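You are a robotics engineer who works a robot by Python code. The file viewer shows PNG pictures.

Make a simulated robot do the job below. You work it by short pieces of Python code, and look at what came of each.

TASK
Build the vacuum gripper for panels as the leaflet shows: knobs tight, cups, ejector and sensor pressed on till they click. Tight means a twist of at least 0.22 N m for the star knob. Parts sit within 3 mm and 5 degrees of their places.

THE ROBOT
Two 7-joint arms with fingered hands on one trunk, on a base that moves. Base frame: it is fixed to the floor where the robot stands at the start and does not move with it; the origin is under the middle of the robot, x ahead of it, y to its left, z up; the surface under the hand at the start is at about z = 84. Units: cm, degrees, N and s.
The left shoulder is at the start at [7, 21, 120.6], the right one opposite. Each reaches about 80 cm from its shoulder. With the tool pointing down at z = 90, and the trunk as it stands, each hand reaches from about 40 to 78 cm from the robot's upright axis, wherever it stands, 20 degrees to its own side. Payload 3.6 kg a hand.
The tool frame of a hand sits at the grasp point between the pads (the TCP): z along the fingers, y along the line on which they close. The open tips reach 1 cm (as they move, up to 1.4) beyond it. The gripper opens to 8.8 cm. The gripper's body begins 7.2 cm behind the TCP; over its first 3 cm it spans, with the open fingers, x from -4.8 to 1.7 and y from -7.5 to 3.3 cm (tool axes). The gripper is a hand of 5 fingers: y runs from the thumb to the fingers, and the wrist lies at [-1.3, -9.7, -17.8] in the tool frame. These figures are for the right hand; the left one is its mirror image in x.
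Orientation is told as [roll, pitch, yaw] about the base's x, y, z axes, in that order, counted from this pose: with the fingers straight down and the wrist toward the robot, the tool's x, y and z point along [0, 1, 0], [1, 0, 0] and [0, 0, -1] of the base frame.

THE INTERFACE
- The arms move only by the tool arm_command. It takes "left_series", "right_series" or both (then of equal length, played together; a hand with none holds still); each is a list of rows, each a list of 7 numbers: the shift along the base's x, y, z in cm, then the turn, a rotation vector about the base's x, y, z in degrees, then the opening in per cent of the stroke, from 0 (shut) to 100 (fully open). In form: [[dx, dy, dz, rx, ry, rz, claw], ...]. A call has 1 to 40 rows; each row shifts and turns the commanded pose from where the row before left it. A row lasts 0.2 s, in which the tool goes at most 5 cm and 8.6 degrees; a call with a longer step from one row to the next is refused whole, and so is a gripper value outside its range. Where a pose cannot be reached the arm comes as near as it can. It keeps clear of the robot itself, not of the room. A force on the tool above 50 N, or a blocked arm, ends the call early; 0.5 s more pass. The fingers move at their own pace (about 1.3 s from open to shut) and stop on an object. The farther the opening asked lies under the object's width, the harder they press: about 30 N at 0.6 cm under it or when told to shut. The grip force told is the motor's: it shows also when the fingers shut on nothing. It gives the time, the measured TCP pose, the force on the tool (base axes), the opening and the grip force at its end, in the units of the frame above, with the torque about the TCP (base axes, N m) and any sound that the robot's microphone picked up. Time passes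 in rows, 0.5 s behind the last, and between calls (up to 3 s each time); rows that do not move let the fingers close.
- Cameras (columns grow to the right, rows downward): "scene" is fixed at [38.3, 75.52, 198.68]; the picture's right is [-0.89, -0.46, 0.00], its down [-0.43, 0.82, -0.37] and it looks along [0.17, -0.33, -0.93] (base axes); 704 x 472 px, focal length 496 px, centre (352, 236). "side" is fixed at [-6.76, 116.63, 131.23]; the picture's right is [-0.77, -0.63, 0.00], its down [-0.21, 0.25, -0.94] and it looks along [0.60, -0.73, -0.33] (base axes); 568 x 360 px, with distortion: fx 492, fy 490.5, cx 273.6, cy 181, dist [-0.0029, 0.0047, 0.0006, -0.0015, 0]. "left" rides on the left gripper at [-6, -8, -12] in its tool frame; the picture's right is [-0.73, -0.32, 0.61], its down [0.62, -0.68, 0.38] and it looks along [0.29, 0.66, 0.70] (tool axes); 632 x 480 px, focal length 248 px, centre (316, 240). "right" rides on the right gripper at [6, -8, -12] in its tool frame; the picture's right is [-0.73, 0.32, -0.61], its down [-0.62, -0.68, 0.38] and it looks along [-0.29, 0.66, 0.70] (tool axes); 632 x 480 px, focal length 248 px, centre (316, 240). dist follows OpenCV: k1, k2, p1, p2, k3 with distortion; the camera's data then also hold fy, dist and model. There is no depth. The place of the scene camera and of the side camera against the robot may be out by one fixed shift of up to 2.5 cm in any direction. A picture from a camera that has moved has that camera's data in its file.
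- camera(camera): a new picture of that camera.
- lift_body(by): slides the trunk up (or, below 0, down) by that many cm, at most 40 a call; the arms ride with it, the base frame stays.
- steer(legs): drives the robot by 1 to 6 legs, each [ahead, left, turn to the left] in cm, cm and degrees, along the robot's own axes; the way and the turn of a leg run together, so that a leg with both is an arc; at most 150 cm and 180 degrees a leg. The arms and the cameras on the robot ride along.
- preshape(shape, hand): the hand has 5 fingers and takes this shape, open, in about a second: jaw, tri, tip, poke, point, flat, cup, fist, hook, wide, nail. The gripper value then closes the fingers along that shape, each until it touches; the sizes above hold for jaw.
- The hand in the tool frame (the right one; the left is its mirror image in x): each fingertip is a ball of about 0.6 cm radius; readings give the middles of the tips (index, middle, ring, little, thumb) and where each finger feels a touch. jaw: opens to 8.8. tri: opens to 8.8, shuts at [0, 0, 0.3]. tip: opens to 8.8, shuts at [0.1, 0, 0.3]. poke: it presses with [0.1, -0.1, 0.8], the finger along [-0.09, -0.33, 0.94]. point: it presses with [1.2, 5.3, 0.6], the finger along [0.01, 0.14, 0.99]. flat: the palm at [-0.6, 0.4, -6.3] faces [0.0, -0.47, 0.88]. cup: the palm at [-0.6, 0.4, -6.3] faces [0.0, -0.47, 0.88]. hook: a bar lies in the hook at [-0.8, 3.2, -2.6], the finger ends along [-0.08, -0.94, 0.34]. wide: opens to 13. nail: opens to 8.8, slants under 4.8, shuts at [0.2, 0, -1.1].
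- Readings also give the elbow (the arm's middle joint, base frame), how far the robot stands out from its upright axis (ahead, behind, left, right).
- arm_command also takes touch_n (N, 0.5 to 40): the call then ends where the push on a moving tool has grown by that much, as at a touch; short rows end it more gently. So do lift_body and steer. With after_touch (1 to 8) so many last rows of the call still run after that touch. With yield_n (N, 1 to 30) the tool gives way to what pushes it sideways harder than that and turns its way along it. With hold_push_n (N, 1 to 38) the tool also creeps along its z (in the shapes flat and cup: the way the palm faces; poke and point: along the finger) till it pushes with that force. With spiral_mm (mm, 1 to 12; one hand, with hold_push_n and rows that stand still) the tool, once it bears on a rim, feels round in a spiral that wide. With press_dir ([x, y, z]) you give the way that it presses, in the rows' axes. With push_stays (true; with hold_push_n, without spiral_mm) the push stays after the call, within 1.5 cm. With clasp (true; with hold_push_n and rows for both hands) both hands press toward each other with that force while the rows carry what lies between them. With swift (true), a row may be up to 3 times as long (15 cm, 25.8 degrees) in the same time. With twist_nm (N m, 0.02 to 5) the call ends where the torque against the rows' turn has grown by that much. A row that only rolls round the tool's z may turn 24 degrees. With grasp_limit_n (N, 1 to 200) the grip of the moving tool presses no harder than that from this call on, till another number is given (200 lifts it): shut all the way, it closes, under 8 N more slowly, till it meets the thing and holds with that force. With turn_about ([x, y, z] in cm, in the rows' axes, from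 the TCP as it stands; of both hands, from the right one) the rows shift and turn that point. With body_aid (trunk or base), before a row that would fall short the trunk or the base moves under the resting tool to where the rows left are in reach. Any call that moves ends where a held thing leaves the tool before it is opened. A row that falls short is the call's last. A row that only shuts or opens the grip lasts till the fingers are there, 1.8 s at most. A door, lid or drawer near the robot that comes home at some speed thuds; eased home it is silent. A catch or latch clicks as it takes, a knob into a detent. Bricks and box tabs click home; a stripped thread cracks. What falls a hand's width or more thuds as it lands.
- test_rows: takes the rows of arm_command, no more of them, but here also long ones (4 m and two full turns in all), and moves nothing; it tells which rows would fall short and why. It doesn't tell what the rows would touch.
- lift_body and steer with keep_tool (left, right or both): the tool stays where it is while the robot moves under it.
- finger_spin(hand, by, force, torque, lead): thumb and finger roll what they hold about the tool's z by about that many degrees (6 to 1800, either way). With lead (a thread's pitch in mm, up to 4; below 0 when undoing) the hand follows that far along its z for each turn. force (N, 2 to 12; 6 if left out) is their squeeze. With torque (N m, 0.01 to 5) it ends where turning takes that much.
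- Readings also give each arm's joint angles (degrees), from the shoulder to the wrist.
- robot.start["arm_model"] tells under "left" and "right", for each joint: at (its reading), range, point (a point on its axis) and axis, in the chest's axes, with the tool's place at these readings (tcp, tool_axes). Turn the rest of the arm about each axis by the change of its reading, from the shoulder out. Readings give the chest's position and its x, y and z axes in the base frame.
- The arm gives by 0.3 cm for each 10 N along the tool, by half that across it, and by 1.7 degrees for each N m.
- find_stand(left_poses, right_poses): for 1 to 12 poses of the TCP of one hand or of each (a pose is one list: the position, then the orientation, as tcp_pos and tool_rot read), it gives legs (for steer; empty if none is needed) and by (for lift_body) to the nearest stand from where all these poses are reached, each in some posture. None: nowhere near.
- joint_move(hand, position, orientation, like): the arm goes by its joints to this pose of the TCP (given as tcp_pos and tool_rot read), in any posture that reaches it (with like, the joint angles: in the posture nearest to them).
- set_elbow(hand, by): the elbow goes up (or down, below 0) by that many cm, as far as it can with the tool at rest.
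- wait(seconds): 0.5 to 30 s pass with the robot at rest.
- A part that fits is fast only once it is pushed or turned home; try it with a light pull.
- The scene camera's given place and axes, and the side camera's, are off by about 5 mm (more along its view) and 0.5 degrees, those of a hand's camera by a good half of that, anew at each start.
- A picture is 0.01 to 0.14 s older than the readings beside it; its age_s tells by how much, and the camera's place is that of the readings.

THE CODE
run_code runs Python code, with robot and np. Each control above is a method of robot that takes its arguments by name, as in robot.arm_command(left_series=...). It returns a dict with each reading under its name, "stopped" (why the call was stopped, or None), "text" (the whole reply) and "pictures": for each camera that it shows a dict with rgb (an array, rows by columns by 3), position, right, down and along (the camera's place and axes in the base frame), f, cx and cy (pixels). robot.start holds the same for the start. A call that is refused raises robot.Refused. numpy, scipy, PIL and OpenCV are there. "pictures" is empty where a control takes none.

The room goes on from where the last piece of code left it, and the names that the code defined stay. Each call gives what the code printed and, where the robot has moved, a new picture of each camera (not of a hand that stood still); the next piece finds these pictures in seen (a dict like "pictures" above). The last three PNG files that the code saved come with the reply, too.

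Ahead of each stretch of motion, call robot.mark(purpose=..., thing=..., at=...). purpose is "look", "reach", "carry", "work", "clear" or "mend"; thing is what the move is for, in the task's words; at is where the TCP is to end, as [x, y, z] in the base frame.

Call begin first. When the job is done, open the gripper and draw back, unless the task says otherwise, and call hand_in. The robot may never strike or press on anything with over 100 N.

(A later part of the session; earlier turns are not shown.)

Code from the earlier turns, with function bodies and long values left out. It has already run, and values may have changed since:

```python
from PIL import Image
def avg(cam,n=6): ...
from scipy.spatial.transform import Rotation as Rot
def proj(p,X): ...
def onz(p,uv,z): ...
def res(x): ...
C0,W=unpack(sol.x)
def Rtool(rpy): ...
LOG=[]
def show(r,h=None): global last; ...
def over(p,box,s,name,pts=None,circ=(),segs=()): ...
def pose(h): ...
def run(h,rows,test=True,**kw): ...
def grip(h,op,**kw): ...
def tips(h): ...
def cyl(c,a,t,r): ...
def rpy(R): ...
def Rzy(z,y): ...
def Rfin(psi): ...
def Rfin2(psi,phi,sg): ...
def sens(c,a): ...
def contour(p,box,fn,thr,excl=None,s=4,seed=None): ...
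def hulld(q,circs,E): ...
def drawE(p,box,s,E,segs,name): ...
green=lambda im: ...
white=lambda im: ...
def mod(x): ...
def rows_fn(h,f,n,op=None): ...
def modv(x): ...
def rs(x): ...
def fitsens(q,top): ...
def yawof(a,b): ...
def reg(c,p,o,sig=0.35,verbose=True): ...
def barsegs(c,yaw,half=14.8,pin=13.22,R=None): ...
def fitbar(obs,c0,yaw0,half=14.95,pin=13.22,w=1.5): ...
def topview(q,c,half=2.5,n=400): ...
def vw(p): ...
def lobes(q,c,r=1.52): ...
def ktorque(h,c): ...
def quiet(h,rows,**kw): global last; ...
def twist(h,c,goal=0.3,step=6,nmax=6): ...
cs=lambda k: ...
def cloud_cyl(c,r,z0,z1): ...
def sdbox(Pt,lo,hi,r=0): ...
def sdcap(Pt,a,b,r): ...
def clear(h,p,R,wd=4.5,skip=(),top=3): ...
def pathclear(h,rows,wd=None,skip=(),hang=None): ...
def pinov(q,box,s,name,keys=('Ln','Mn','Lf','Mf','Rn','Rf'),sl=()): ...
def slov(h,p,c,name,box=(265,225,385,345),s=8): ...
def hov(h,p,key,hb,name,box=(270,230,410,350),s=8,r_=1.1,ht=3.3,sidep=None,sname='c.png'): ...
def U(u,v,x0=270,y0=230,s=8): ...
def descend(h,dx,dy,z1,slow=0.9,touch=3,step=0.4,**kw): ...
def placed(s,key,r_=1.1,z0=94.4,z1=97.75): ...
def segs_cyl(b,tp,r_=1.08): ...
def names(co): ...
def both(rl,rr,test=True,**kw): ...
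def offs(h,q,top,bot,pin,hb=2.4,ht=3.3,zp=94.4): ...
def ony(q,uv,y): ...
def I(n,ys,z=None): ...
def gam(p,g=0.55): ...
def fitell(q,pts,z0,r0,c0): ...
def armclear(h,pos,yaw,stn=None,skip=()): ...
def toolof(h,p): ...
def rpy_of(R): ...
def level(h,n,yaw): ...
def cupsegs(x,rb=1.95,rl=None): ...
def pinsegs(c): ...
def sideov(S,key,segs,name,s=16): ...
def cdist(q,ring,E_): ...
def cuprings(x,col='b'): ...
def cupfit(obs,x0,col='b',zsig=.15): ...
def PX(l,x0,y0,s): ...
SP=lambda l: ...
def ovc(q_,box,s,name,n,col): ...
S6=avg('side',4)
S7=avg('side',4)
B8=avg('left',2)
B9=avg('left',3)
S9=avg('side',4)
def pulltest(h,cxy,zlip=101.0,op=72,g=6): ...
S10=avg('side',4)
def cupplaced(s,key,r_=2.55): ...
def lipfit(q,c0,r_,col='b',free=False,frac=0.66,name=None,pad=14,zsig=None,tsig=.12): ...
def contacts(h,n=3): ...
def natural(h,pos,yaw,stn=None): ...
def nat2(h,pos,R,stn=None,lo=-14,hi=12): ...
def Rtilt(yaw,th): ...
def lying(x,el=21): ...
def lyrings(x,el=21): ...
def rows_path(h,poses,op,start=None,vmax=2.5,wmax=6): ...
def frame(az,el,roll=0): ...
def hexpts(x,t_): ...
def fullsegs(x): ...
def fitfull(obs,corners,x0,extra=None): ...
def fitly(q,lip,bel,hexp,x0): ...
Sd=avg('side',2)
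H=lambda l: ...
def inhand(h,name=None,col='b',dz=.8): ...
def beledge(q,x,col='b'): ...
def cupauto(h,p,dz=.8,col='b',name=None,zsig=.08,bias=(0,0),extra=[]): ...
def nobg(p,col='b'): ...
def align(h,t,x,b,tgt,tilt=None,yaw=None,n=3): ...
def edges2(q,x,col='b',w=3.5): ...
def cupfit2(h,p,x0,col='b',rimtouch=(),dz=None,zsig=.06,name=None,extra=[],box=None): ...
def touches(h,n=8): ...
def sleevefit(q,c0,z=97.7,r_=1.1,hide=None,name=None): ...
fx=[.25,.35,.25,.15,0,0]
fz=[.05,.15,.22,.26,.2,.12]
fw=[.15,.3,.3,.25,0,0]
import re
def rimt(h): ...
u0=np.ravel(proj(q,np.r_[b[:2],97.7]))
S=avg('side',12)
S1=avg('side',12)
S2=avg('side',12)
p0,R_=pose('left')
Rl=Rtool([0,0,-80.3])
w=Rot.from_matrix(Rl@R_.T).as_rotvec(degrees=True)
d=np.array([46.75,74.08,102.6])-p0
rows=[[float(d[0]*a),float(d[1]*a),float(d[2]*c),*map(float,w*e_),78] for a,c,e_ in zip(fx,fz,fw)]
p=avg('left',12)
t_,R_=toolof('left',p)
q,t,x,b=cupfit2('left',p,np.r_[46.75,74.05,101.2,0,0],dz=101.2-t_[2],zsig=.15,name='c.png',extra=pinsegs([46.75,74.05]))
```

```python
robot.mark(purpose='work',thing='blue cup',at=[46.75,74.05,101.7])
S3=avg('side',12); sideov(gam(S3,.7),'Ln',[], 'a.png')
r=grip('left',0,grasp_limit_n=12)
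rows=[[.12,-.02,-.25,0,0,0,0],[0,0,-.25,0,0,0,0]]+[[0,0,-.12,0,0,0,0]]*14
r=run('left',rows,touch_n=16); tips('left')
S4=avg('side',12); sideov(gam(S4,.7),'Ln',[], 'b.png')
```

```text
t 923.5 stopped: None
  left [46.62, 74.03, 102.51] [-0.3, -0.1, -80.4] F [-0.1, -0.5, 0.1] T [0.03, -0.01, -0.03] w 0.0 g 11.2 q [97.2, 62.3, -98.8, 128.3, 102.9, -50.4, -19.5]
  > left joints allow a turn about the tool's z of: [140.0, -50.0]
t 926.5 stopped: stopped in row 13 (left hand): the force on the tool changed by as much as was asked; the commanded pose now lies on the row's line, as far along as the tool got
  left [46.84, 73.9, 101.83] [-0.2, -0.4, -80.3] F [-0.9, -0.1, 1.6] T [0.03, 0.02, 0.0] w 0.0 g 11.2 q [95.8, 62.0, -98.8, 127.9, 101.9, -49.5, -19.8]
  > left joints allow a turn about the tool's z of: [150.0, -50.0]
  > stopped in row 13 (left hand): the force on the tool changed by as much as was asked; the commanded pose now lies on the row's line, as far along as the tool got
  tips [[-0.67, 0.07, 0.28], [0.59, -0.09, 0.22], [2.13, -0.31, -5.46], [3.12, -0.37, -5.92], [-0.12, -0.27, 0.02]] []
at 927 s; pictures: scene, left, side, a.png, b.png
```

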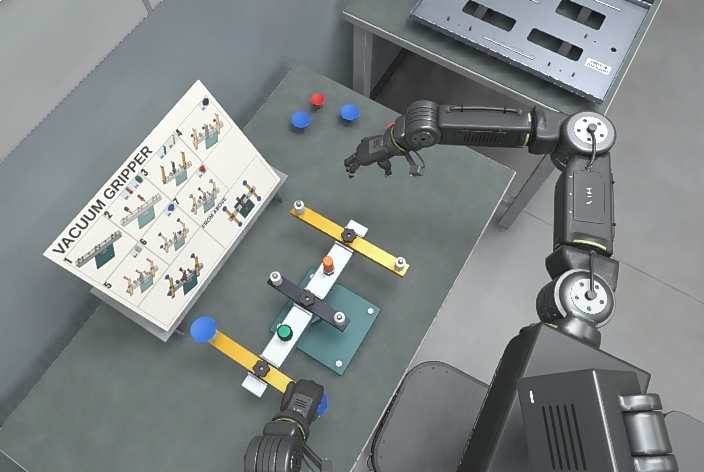

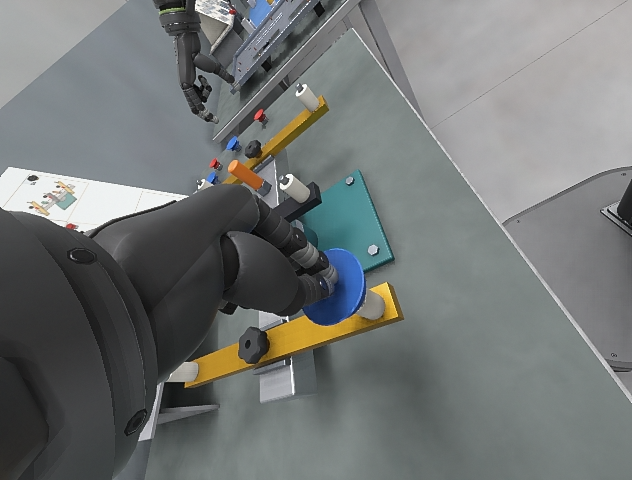

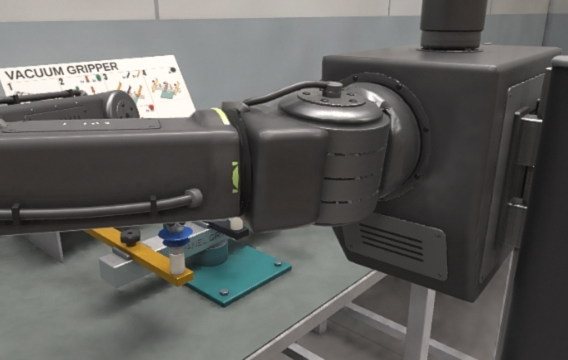

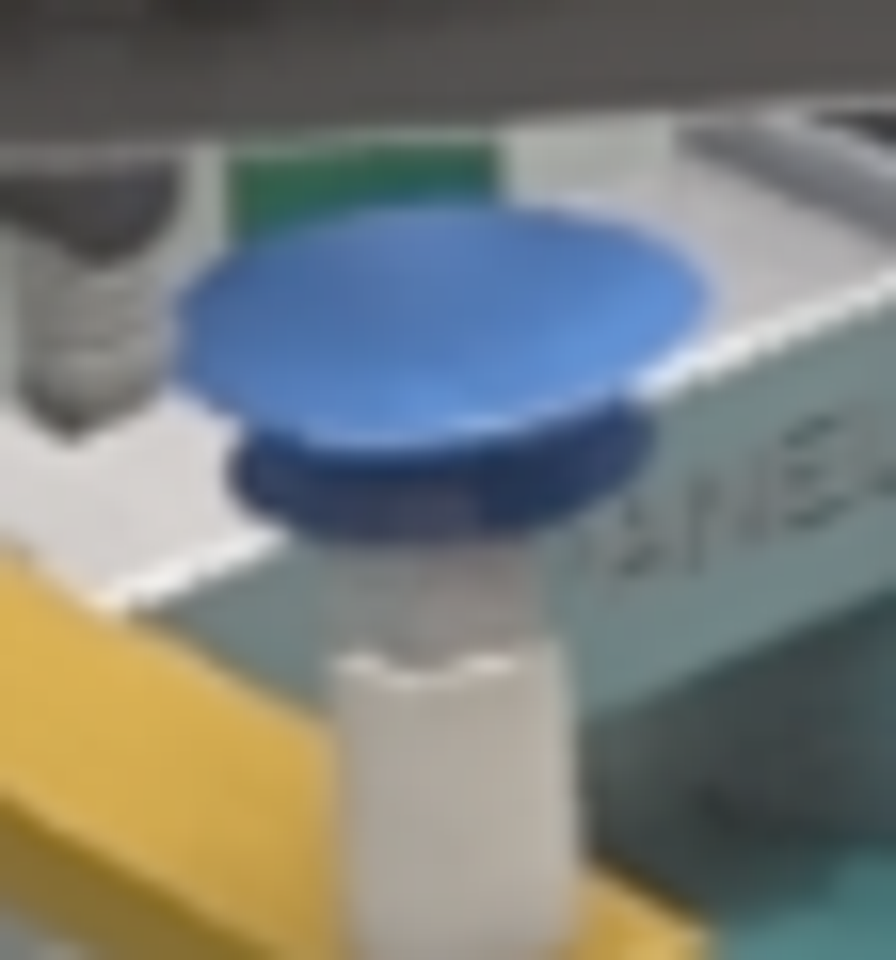

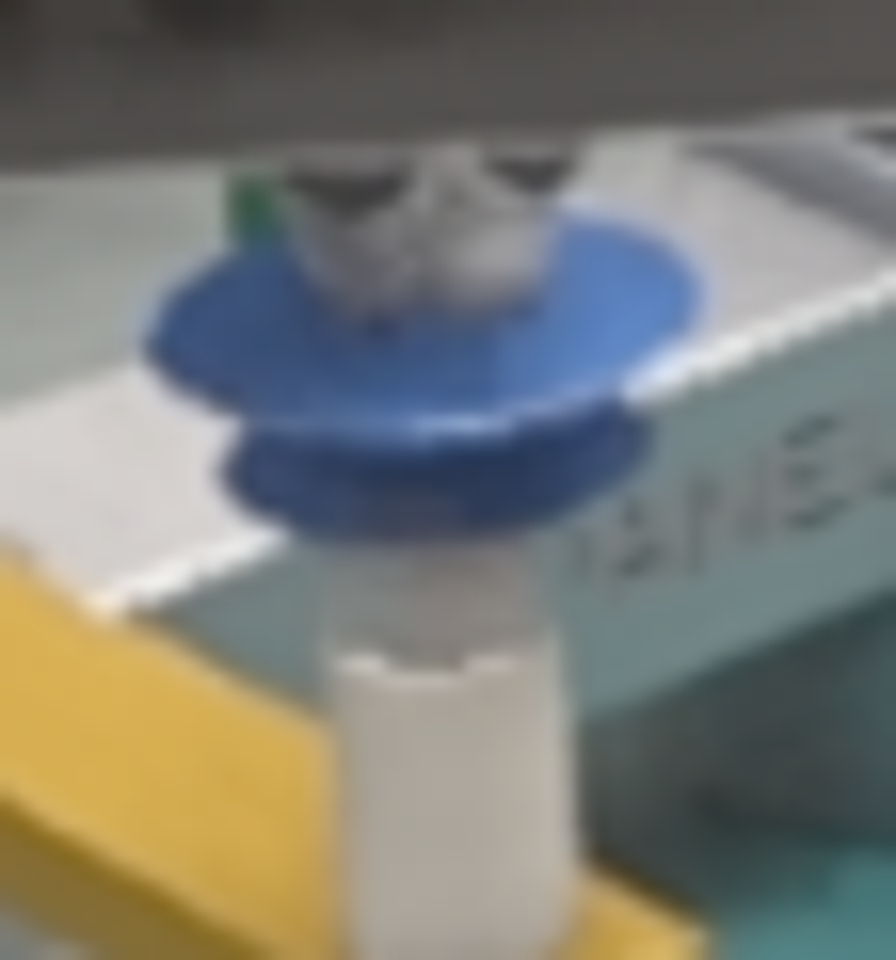

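```python
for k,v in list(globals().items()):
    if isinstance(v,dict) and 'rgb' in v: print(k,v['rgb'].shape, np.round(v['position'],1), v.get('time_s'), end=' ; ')
print()
for l in LOG:
    m=re.match(r'time_s: ([\d.]+)',l)
    if m and (25<float(m.group(1))<36 or 55<float(m.group(1))<63):
        print(' | '.join(s.replace('left_','') for s in l.split('\n') if s.startswith(('time_s','heard','left_tcp_pos','left_wrist','left_width','stopped')))[:220])
```

```text
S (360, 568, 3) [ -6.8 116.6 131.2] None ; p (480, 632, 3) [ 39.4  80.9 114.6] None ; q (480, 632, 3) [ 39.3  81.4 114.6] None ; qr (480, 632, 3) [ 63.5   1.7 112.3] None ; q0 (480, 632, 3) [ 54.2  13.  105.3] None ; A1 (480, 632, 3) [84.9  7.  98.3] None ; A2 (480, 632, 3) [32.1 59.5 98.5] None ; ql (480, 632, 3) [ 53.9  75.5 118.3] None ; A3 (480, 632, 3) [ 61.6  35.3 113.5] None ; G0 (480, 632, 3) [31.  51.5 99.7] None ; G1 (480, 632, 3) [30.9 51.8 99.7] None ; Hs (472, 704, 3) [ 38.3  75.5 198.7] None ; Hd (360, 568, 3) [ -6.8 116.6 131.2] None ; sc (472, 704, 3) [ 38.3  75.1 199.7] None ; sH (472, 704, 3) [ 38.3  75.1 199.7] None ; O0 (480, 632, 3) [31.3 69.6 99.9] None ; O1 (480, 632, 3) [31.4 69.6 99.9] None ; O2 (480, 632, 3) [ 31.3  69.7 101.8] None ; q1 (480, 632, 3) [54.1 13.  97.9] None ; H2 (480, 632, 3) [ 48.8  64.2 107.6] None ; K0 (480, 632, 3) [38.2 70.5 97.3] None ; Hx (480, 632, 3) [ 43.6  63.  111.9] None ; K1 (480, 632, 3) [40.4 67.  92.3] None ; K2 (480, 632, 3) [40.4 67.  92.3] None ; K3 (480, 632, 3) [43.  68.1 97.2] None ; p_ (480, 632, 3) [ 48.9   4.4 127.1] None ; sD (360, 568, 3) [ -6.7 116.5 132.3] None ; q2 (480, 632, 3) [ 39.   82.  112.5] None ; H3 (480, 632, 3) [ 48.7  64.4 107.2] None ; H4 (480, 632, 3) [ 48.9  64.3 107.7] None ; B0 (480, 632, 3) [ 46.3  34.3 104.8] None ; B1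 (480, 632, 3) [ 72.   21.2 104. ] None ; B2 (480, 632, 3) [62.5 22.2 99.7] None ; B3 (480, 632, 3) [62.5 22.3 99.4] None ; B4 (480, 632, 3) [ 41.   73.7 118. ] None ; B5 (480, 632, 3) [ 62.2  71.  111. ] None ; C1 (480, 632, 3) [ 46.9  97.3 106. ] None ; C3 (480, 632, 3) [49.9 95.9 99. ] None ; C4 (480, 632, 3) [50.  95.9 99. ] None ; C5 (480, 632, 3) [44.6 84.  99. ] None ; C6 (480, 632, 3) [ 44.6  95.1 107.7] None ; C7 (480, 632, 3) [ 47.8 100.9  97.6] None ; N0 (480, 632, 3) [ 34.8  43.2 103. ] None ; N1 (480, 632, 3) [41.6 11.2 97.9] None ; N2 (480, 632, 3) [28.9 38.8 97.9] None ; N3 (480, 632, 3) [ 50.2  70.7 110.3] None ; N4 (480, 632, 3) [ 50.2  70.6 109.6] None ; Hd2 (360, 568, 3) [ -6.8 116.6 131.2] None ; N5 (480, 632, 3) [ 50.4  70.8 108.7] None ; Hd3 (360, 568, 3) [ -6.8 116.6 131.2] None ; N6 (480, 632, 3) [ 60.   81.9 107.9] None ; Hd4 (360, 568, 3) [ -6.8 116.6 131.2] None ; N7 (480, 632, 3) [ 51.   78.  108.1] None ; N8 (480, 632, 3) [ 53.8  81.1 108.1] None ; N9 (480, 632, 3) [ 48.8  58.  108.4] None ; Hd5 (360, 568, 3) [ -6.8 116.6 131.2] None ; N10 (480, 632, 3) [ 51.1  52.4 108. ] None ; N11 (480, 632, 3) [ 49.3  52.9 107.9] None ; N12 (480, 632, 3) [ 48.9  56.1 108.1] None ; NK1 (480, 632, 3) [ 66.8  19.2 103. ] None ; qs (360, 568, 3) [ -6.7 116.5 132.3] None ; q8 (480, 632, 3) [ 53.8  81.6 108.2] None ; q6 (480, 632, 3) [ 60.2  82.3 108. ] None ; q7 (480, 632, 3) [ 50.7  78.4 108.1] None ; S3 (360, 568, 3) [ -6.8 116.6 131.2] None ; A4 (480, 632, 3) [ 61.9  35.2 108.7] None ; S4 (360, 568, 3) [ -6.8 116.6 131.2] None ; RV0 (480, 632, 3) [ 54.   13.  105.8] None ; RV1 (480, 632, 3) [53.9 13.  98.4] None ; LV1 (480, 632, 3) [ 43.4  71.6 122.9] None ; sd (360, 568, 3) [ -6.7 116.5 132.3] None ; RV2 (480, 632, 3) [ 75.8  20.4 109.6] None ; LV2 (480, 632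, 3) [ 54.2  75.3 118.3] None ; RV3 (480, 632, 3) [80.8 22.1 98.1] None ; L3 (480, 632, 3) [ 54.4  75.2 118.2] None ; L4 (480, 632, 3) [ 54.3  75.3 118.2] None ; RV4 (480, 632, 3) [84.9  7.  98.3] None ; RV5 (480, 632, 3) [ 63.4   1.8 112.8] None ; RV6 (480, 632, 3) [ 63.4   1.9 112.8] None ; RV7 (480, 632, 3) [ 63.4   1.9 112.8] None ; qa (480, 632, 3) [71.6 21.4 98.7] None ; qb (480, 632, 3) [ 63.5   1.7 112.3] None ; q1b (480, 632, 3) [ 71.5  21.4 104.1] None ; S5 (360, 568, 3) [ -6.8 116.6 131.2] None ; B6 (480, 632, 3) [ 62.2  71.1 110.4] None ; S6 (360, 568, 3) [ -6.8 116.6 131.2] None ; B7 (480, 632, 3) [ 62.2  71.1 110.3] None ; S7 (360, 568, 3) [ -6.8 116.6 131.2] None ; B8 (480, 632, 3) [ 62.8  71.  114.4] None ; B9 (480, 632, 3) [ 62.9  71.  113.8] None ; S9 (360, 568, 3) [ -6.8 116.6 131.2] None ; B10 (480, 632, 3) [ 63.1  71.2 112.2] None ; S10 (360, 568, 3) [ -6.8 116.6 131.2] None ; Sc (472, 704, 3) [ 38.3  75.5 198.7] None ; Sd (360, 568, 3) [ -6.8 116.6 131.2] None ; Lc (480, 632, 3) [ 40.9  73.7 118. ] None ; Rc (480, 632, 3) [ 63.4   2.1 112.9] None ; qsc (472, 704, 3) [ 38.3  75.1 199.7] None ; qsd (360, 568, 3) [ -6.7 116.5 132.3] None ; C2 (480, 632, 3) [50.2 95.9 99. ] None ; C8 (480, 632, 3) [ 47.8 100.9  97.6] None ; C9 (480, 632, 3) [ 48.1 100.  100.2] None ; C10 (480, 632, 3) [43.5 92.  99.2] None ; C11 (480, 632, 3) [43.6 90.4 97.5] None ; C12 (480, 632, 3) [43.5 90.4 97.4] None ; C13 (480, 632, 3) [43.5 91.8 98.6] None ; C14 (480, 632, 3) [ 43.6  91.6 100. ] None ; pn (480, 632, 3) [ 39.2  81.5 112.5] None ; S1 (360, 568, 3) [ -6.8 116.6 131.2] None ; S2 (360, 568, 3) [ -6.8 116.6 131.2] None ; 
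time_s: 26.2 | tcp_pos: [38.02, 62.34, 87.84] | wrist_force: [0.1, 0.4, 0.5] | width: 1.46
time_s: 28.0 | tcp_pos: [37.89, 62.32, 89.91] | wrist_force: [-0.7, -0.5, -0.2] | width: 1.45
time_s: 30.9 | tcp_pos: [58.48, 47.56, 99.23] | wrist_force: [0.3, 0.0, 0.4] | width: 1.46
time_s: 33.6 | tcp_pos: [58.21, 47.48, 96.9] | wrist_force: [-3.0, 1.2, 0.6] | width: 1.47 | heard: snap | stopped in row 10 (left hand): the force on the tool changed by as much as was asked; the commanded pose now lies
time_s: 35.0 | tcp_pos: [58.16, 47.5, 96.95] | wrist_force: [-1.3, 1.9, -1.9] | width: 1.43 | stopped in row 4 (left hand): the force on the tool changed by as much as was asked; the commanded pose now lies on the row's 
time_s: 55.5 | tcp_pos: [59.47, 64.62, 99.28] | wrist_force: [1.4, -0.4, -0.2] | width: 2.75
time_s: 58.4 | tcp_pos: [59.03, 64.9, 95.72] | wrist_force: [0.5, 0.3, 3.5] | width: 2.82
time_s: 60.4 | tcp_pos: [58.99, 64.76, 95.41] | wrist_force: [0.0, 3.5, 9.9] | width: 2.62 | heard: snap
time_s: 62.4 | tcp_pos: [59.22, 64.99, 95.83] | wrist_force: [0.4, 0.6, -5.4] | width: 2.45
at 927 s; pictures: none, as the robot has not moved
```

```python
def sidecrop(S,key,s=14,segs=[]):
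    sideov(gam(S,.7),key,segs,'tmp.png',s=s); return Image.open('tmp.png').copy()
def seatsegs(key): 
    c=W[key]; return [cyl(np.r_[c[:2],94.4],[0,0,1],0,1.1),cyl(np.r_[c[:2],97.75],[0,0,1],0,1.1),cyl(np.r_[c[:2],100.9],[0,0,1],0,2.55)]
ims=[sidecrop(S_,'Lf',9) for S_ in (S6,S7,S9,S10,Sd)]
w_,h_=ims[0].size; M=Image.new('RGB',(w_*3,h_*2))
for i,im in enumerate(ims): M.paste(im,((i%3)*w_,(i//3)*h_))
M.paste(sidecrop(S4,'Ln',9),(2*w_,h_)); M.save('a.png')
ims=[sidecrop(Sd,'Lf',14,seatsegs('Lf')),sidecrop(S4,'Ln',14,seatsegs('Ln'))]
w_,h_=ims[0].size; M=Image.new('RGB',(w_*2,h_))
for i,im in enumerate(ims): M.paste(im,(i*w_,0))
M.save('b.png'); import os; os.remove('tmp.png')
```

```text
at 927 s; pictures: a.png, b.png
```

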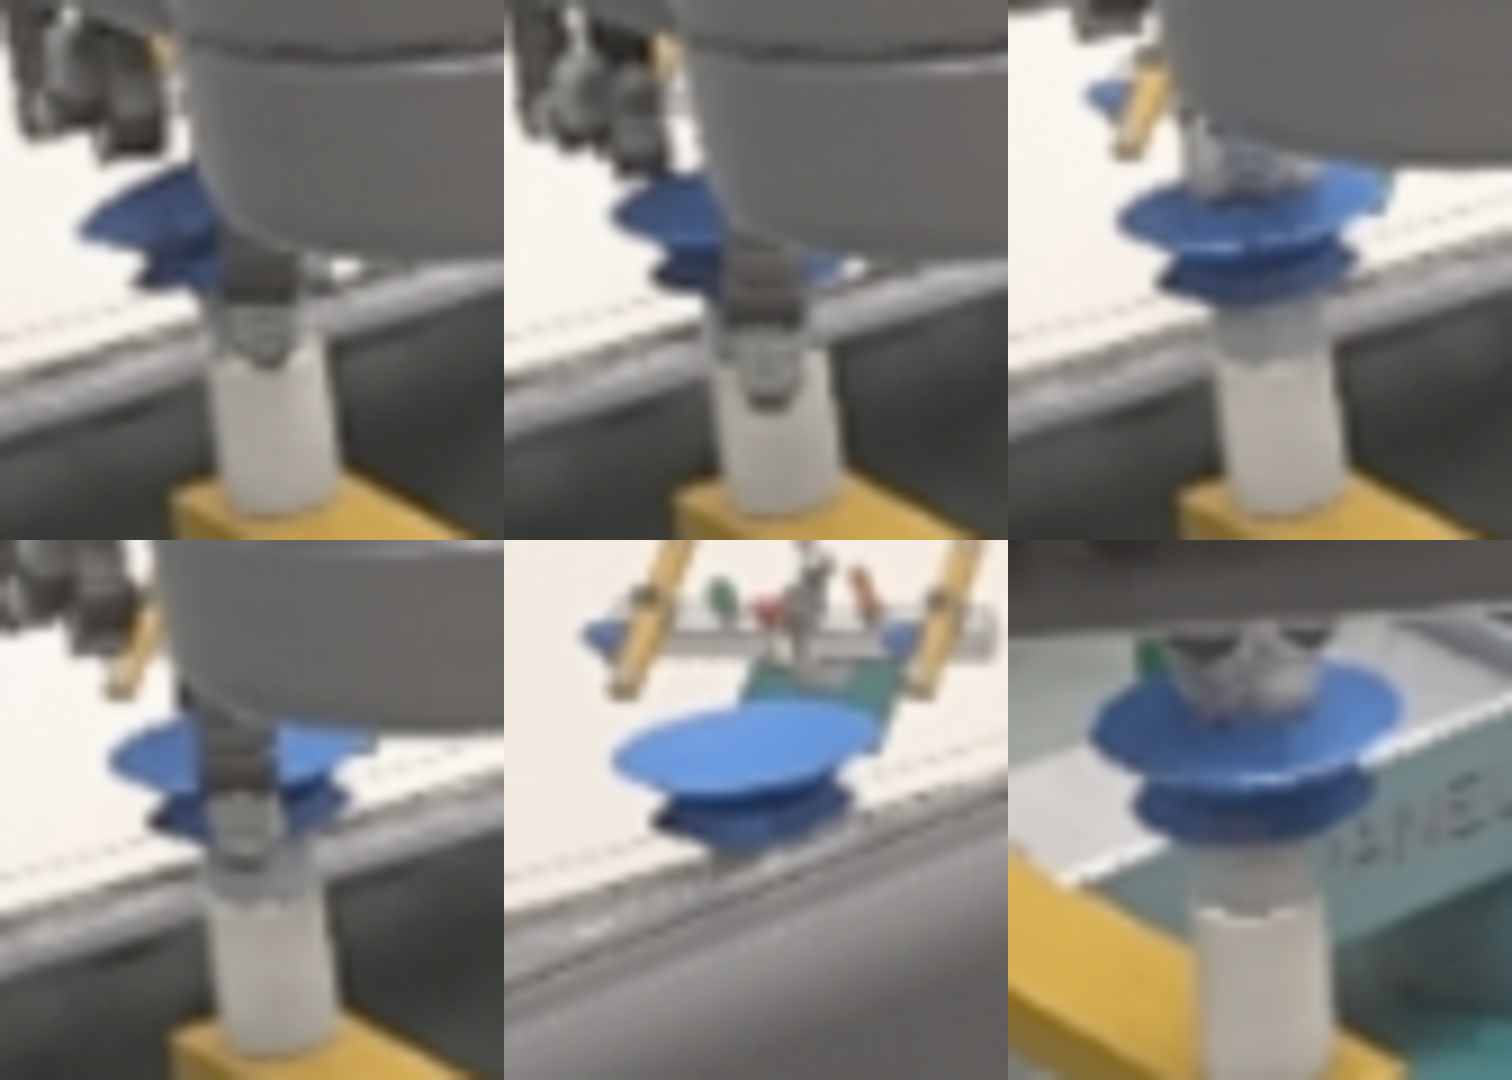

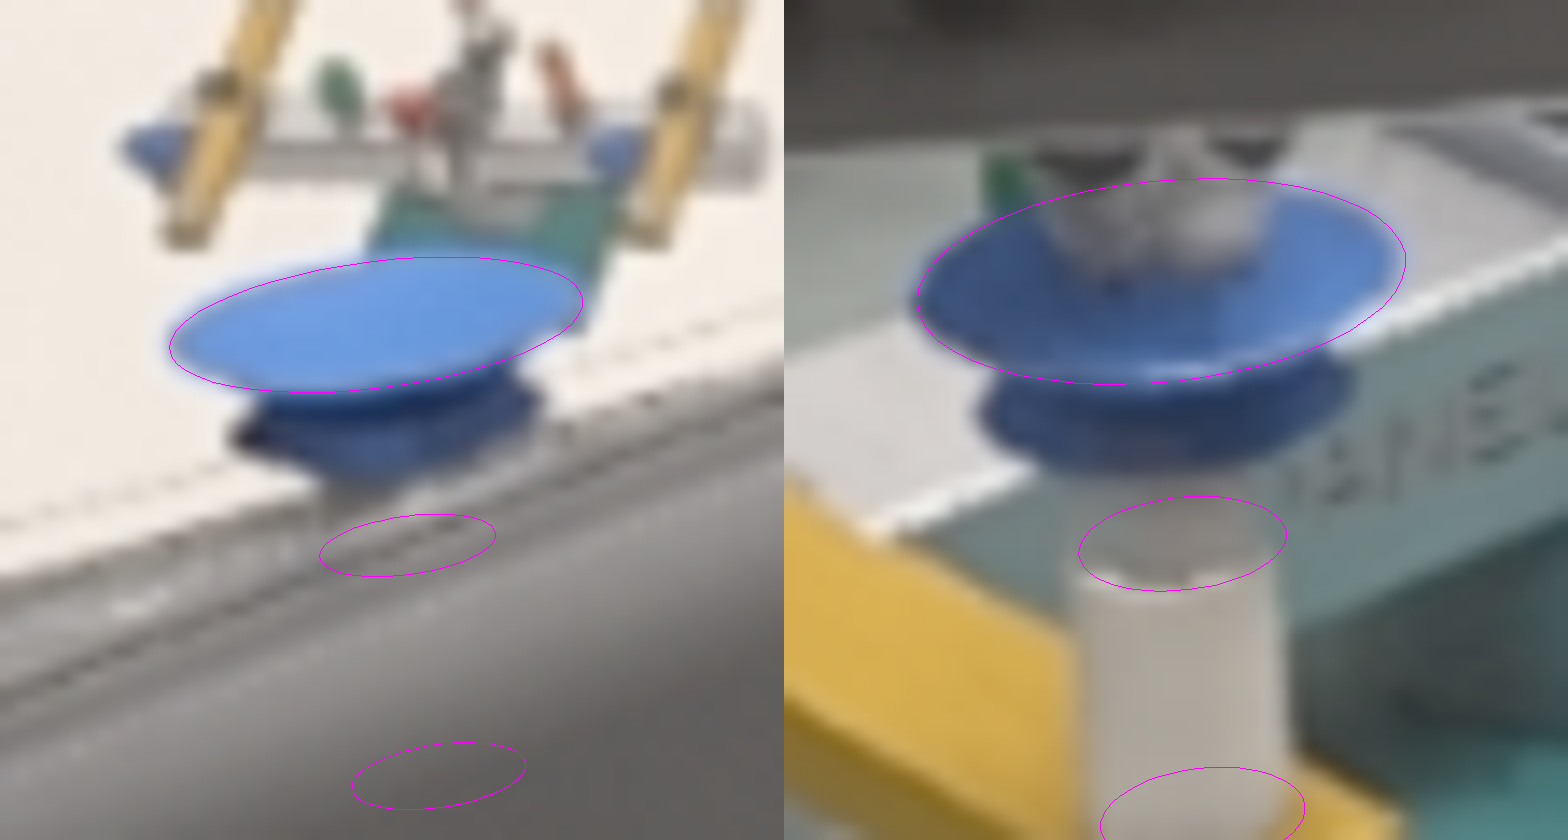

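```python
for nm,B in (('B8',B8),('B9',B9)):
    t_,R_=toolof('left',B); cupfit2('left',B,np.r_[W['Lf'][:2],101.0,0,0],dz=101.0-t_[2],zsig=.3)
robot.mark(purpose='work',thing='blue cup',at=[46.8,74.0,101.5])
r=run('left',[[-.05,.08,0,0,0,0,0]]+[[0,0,0,0,0,0,0]]*11,test=False,hold_push_n=30); tips('left')
S5=avg('side',12); sideov(gam(S5,.7),'Ln',[], 'b.png')
print([l for l in r['text'].split('\n') if 'mean' in l])
```

```text
cup: lip in tool [ 0.14 -0.05  1.35] tilt [-1.2  0.8] base [72.83 71.98 98.05] in tool [0.12 0.   4.5 ] n 67 18
  cup: lip in tool [ 0.14 -0.1   0.7 ] tilt [-1.6  0.4] base [72.9  72.06 98.01] in tool [ 0.14 -0.03  3.85] n 65 20
t 929.1 stopped: None
  left [46.74, 73.95, 101.78] [0.0, -0.3, -80.2] F [2.6, -1.1, 29.1] T [-0.01, 0.1, 0.0] w 0.0 g 11.9 q [95.3, 62.0, -98.7, 127.6, 101.7, -49.6, -20.0]
  > left joints allow a turn about the tool's z of: [150.0, -50.0]
  tips [[-0.59, 0.08, 0.25], [0.59, -0.09, 0.22], [2.13, -0.31, -5.46], [3.12, -0.37, -5.92], [-0.02, -0.37, 0.15]] [('left_touch', [[-0.41, 0.28, 0.65], None, None, None, [-0.04, -0.33, 0.53]])]
['left_mean force: [1.59, -0.76, 27.92]', 'right_mean force: [0.14, -0.04, -0.04]']
at 929 s; pictures: scene, side, b.png
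```

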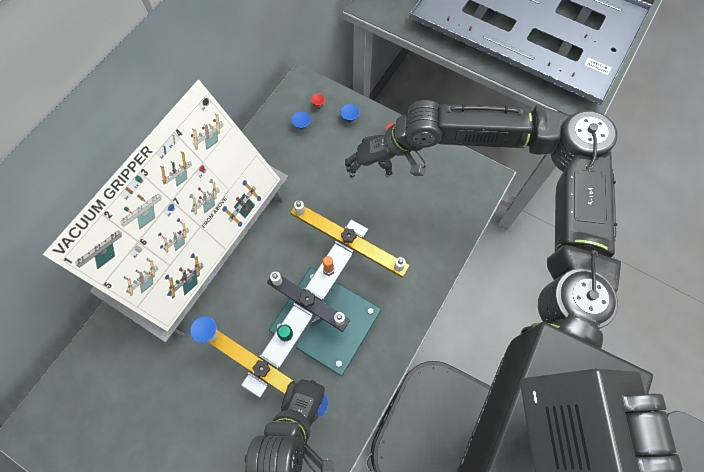

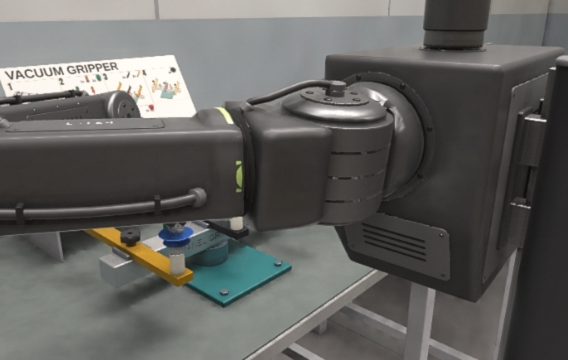

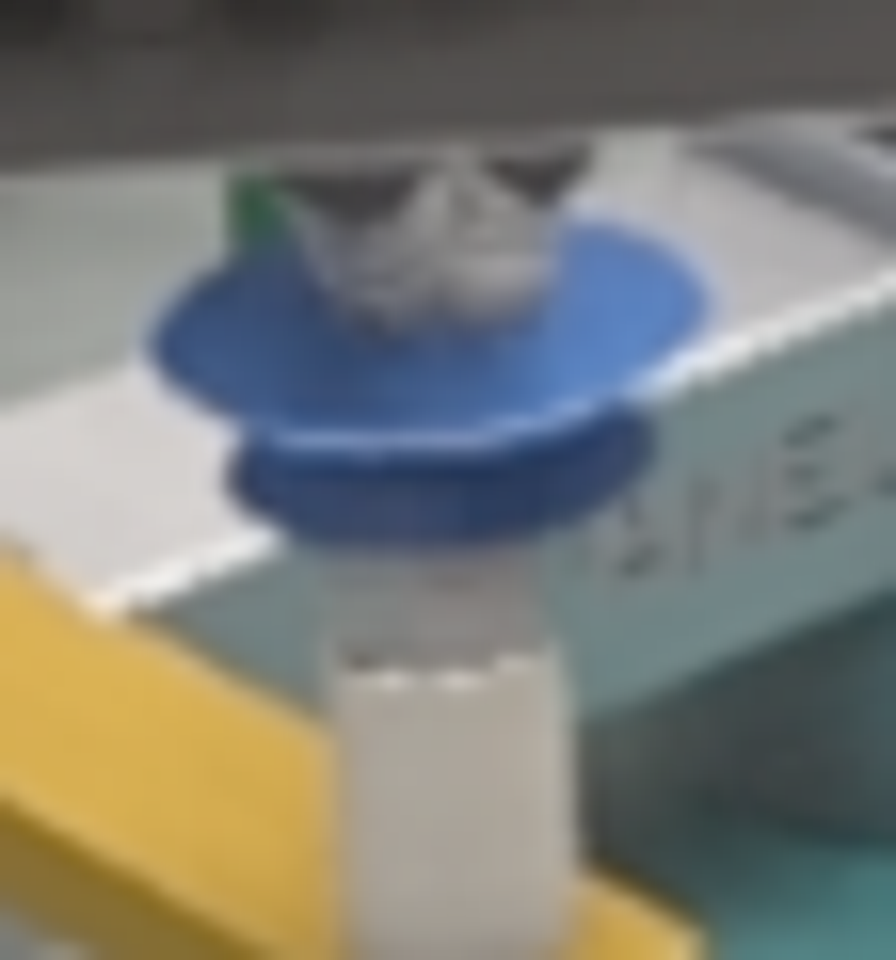

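```python
def cropside(S,key,s=22,dy=(-14,26),dx=(-13,15),g=.8):
    qs=dict(C0['side']); u=np.ravel(proj(qs,W[key])).astype(int)
    im=Image.fromarray(gam(S,g)['rgb']).crop((u[0]+dx[0],u[1]+dy[0],u[0]+dx[1],u[1]+dy[1])); return im.resize((im.width*s,im.height*s),Image.BICUBIC)
ims=[cropside(S7,'Lf',s=18),cropside(S9,'Lf',s=18),cropside(S5,'Ln',s=18)]
w_,h_=ims[0].size; M=Image.new('RGB',(w_*3,h_))
for i,im in enumerate(ims): M.paste(im,(i*w_,0))
M.save('a.png')
r=show(robot.wait(seconds=0.5),'left'); print([l for l in r['text'].split('\n') if 'mean' in l])
```

```text
t 929.7 stopped: None
  left [46.74, 73.96, 101.78] [0.0, -0.3, -80.2] F [2.1, -0.9, 29.7] T [-0.08, 0.07, 0.02] w 0.0 g 11.9 q [95.3, 62.0, -98.7, 127.6, 101.7, -49.6, -20.0]
['left_mean force: [1.41, -0.71, 29.11]', 'right_mean force: [-0.07, 0.03, 0.05]']
at 930 s; pictures: scene, side, a.png
```

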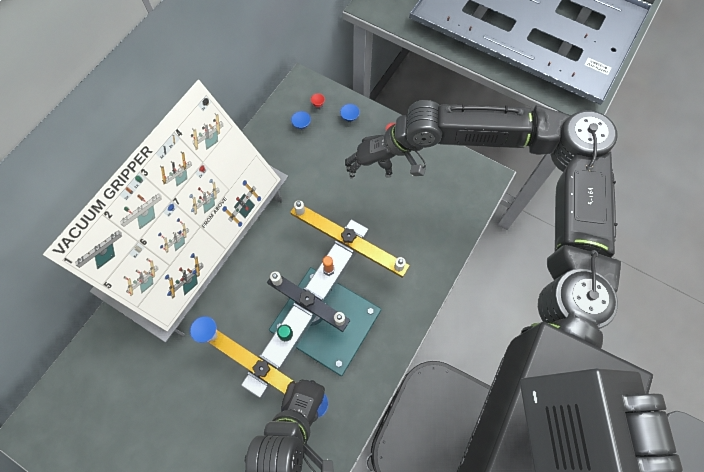

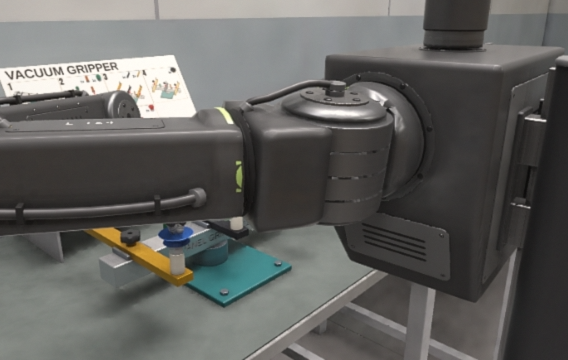

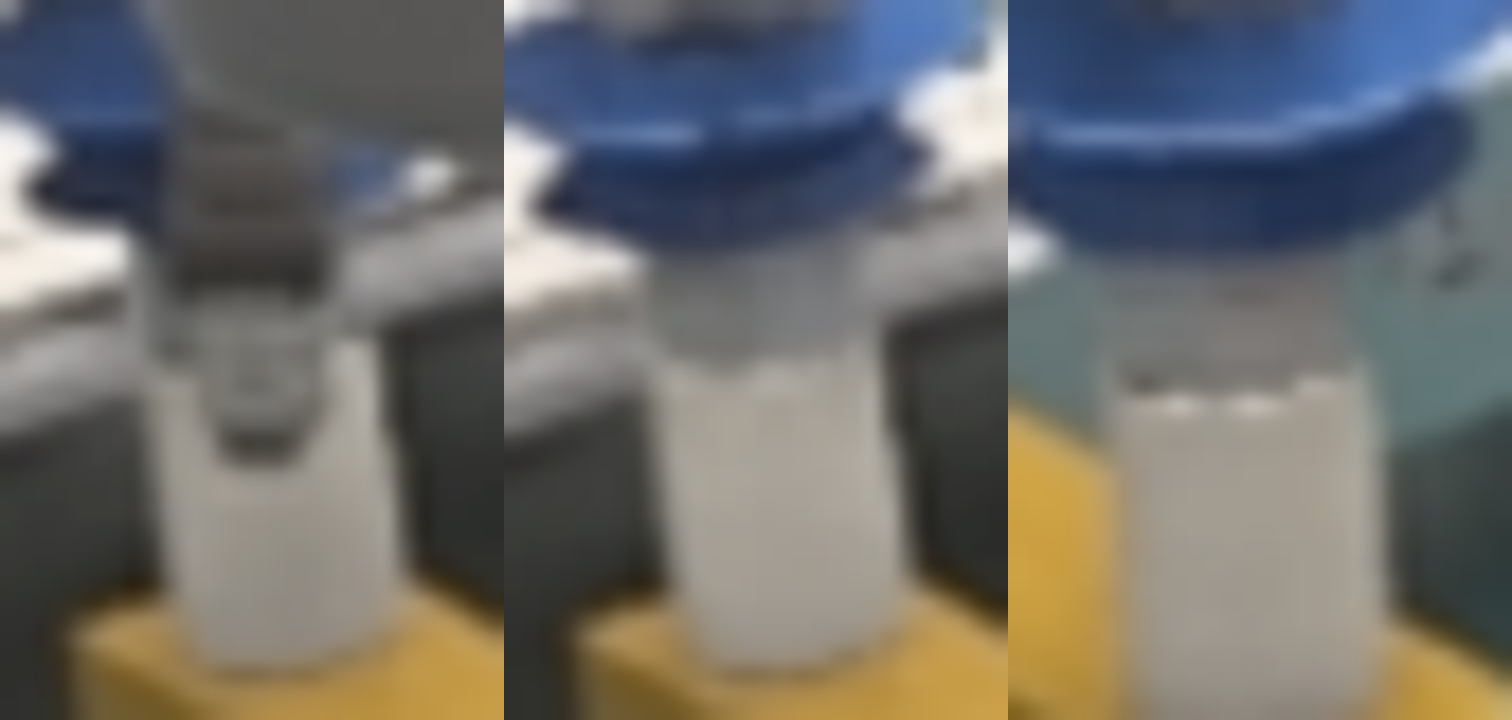

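```python
robot.mark(purpose='mend',thing='blue cup',at=[47.0,74.55,99.15])
r=run('left',[[0,0,.5,0,0,0,0],[0,0,.5,0,0,0,0],[0,0,.45,0,0,0,0],[0,0,.25,0,0,0,40],[0,0,0,0,0,0,78],[0,0,0,0,0,0,78]],test=False)
p=avg('left',12); t_,R_=toolof('left',p)
q,t,x,b=cupfit2('left',p,np.r_[46.75,74.05,100.95,0,0],dz=100.95-t_[2],zsig=.05); print(t,x[:3])
```

```text
t 931.9 stopped: None
  left [46.75, 74.16, 102.39] [-0.1, -0.3, -80.2] F [0.7, 0.1, 0.4] T [0.0, -0.01, 0.05] w 6.91 g 0.0 q [95.8, 62.4, -97.7, 128.2, 102.3, -50.6, -19.6]
  > left joints allow a turn about the tool's z of: [140.0, -50.0]
  cup: lip in tool [0.   0.18 1.44] tilt [-1.2  0.8] base [46.77 73.96 97.71] in tool [0.08 0.23 4.59] n 83 16
[ 46.68  74.18 102.3 ] [ 46.7   74.   100.86]
at 932 s; pictures: scene, left, side
```

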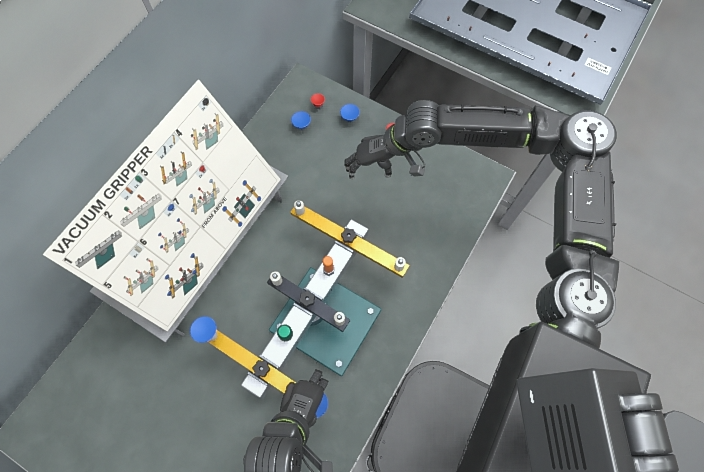

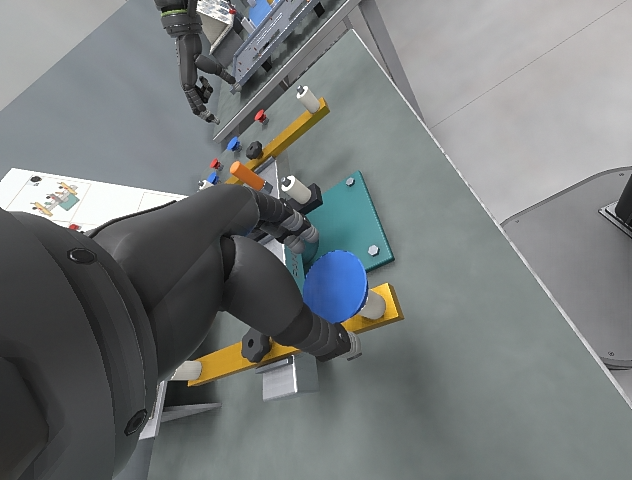

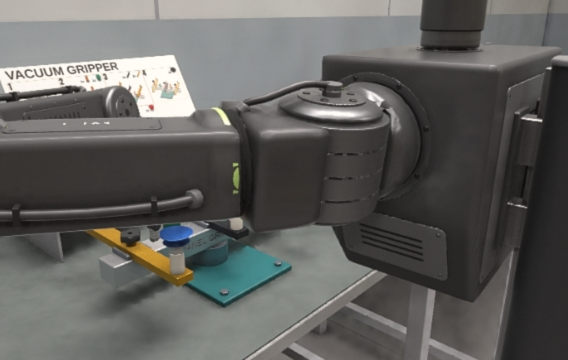

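```python
Rg=Rtool([-1.3,7.8,-80.3]); tg=np.array([46.77,74.05,100.92])-Rg@[-.3,.17,-1.75]; print(tg)
p0,R_=pose('left'); p0=(p0+t)/2
w=Rot.from_matrix(Rg@R_.T).as_rotvec(degrees=True); d=tg-p0
rows=[[float(d[0]*a),float(d[1]*a),float(d[2]*c),*map(float,w*e_),78] for a,c,e_ in zip(fx[::-1],fz[::-1],fw[::-1])]
r=run('left',rows,touch_n=4)
if not r['stopped']:
    r=grip('left',0,grasp_limit_n=6); tips('left')
    r=run('left',[[0,0,.1,0,0,0,0]]*4,test=False,touch_n=4); tips('left')
    S6=avg('side',12); sideov(gam(S6,.7),'Ln',[], 'a.png')
    p=avg('left',12); t_,R_=toolof('left',p)
    q,t,x,b=cupfit2('left',p,np.r_[t_+R_@[-.3,.2,-1.8],0,0],rimtouch=rimt('left'),name='b.png'); print(t,x[:3])
```

```text
[46.96 74.49 99.2 ]
t 934.0 stopped: None
  left [47.1, 74.46, 99.1] [-1.3, 8.1, -80.4] F [0.3, 0.9, -1.1] T [0.0, -0.01, -0.02] w 6.91 g 0.1 q [94.9, 57.0, -100.7, 125.5, 96.7, -55.1, -15.1]
  > left joints allow a turn about the tool's z of: [100.0, -180.0]
t 936.1 stopped: None
  left [46.93, 74.34, 99.21] [-1.3, 8.1, -80.4] F [0.1, -0.9, -0.4] T [0.0, 0.0, -0.03] w 3.16 g 2.7 q [94.8, 56.9, -100.7, 125.6, 96.6, -55.1, -14.9]
  > left joints allow a turn about the tool's z of: [100.0, -180.0]
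  tips [[-0.65, 2.18, 0.29], [0.7, 1.67, 0.35], [2.09, -0.56, -4.71], [2.98, -0.73, -5.21], [0.07, -2.46, 0.12]] []
t 937.5 stopped: None
  left [47.02, 74.39, 99.53] [-1.3, 8.1, -80.4] F [-0.1, -0.5, -0.1] T [0.01, 0.0, -0.03] w 2.93 g 5.1 q [95.2, 56.9, -100.3, 125.5, 97.2, -55.6, -14.9]
  > left joints allow a turn about the tool's z of: [100.0, -180.0]
  tips [[-0.64, 2.09, 0.3], [0.77, 1.45, 0.32], [2.08, -0.41, -5.39], [3.13, -0.44, -5.81], [-0.01, -2.2, 0.23]] [('left_touch', [[-0.76, 1.8, -0.02], [0.43, 1.17, 0.25], None, None, [-0.13, -2.46, -1.36]])]
  cup: lip in tool [-0.35  0.05 -1.81] tilt [0.5 1.6] base [46.63 74.05 98.15] in tool [-0.32  0.58  1.29] n 57 13
[46.91 74.5  99.51] [ 46.66  74.15 101.3 ]
at 938 s; pictures: scene, left, side, a.png, b.png
```

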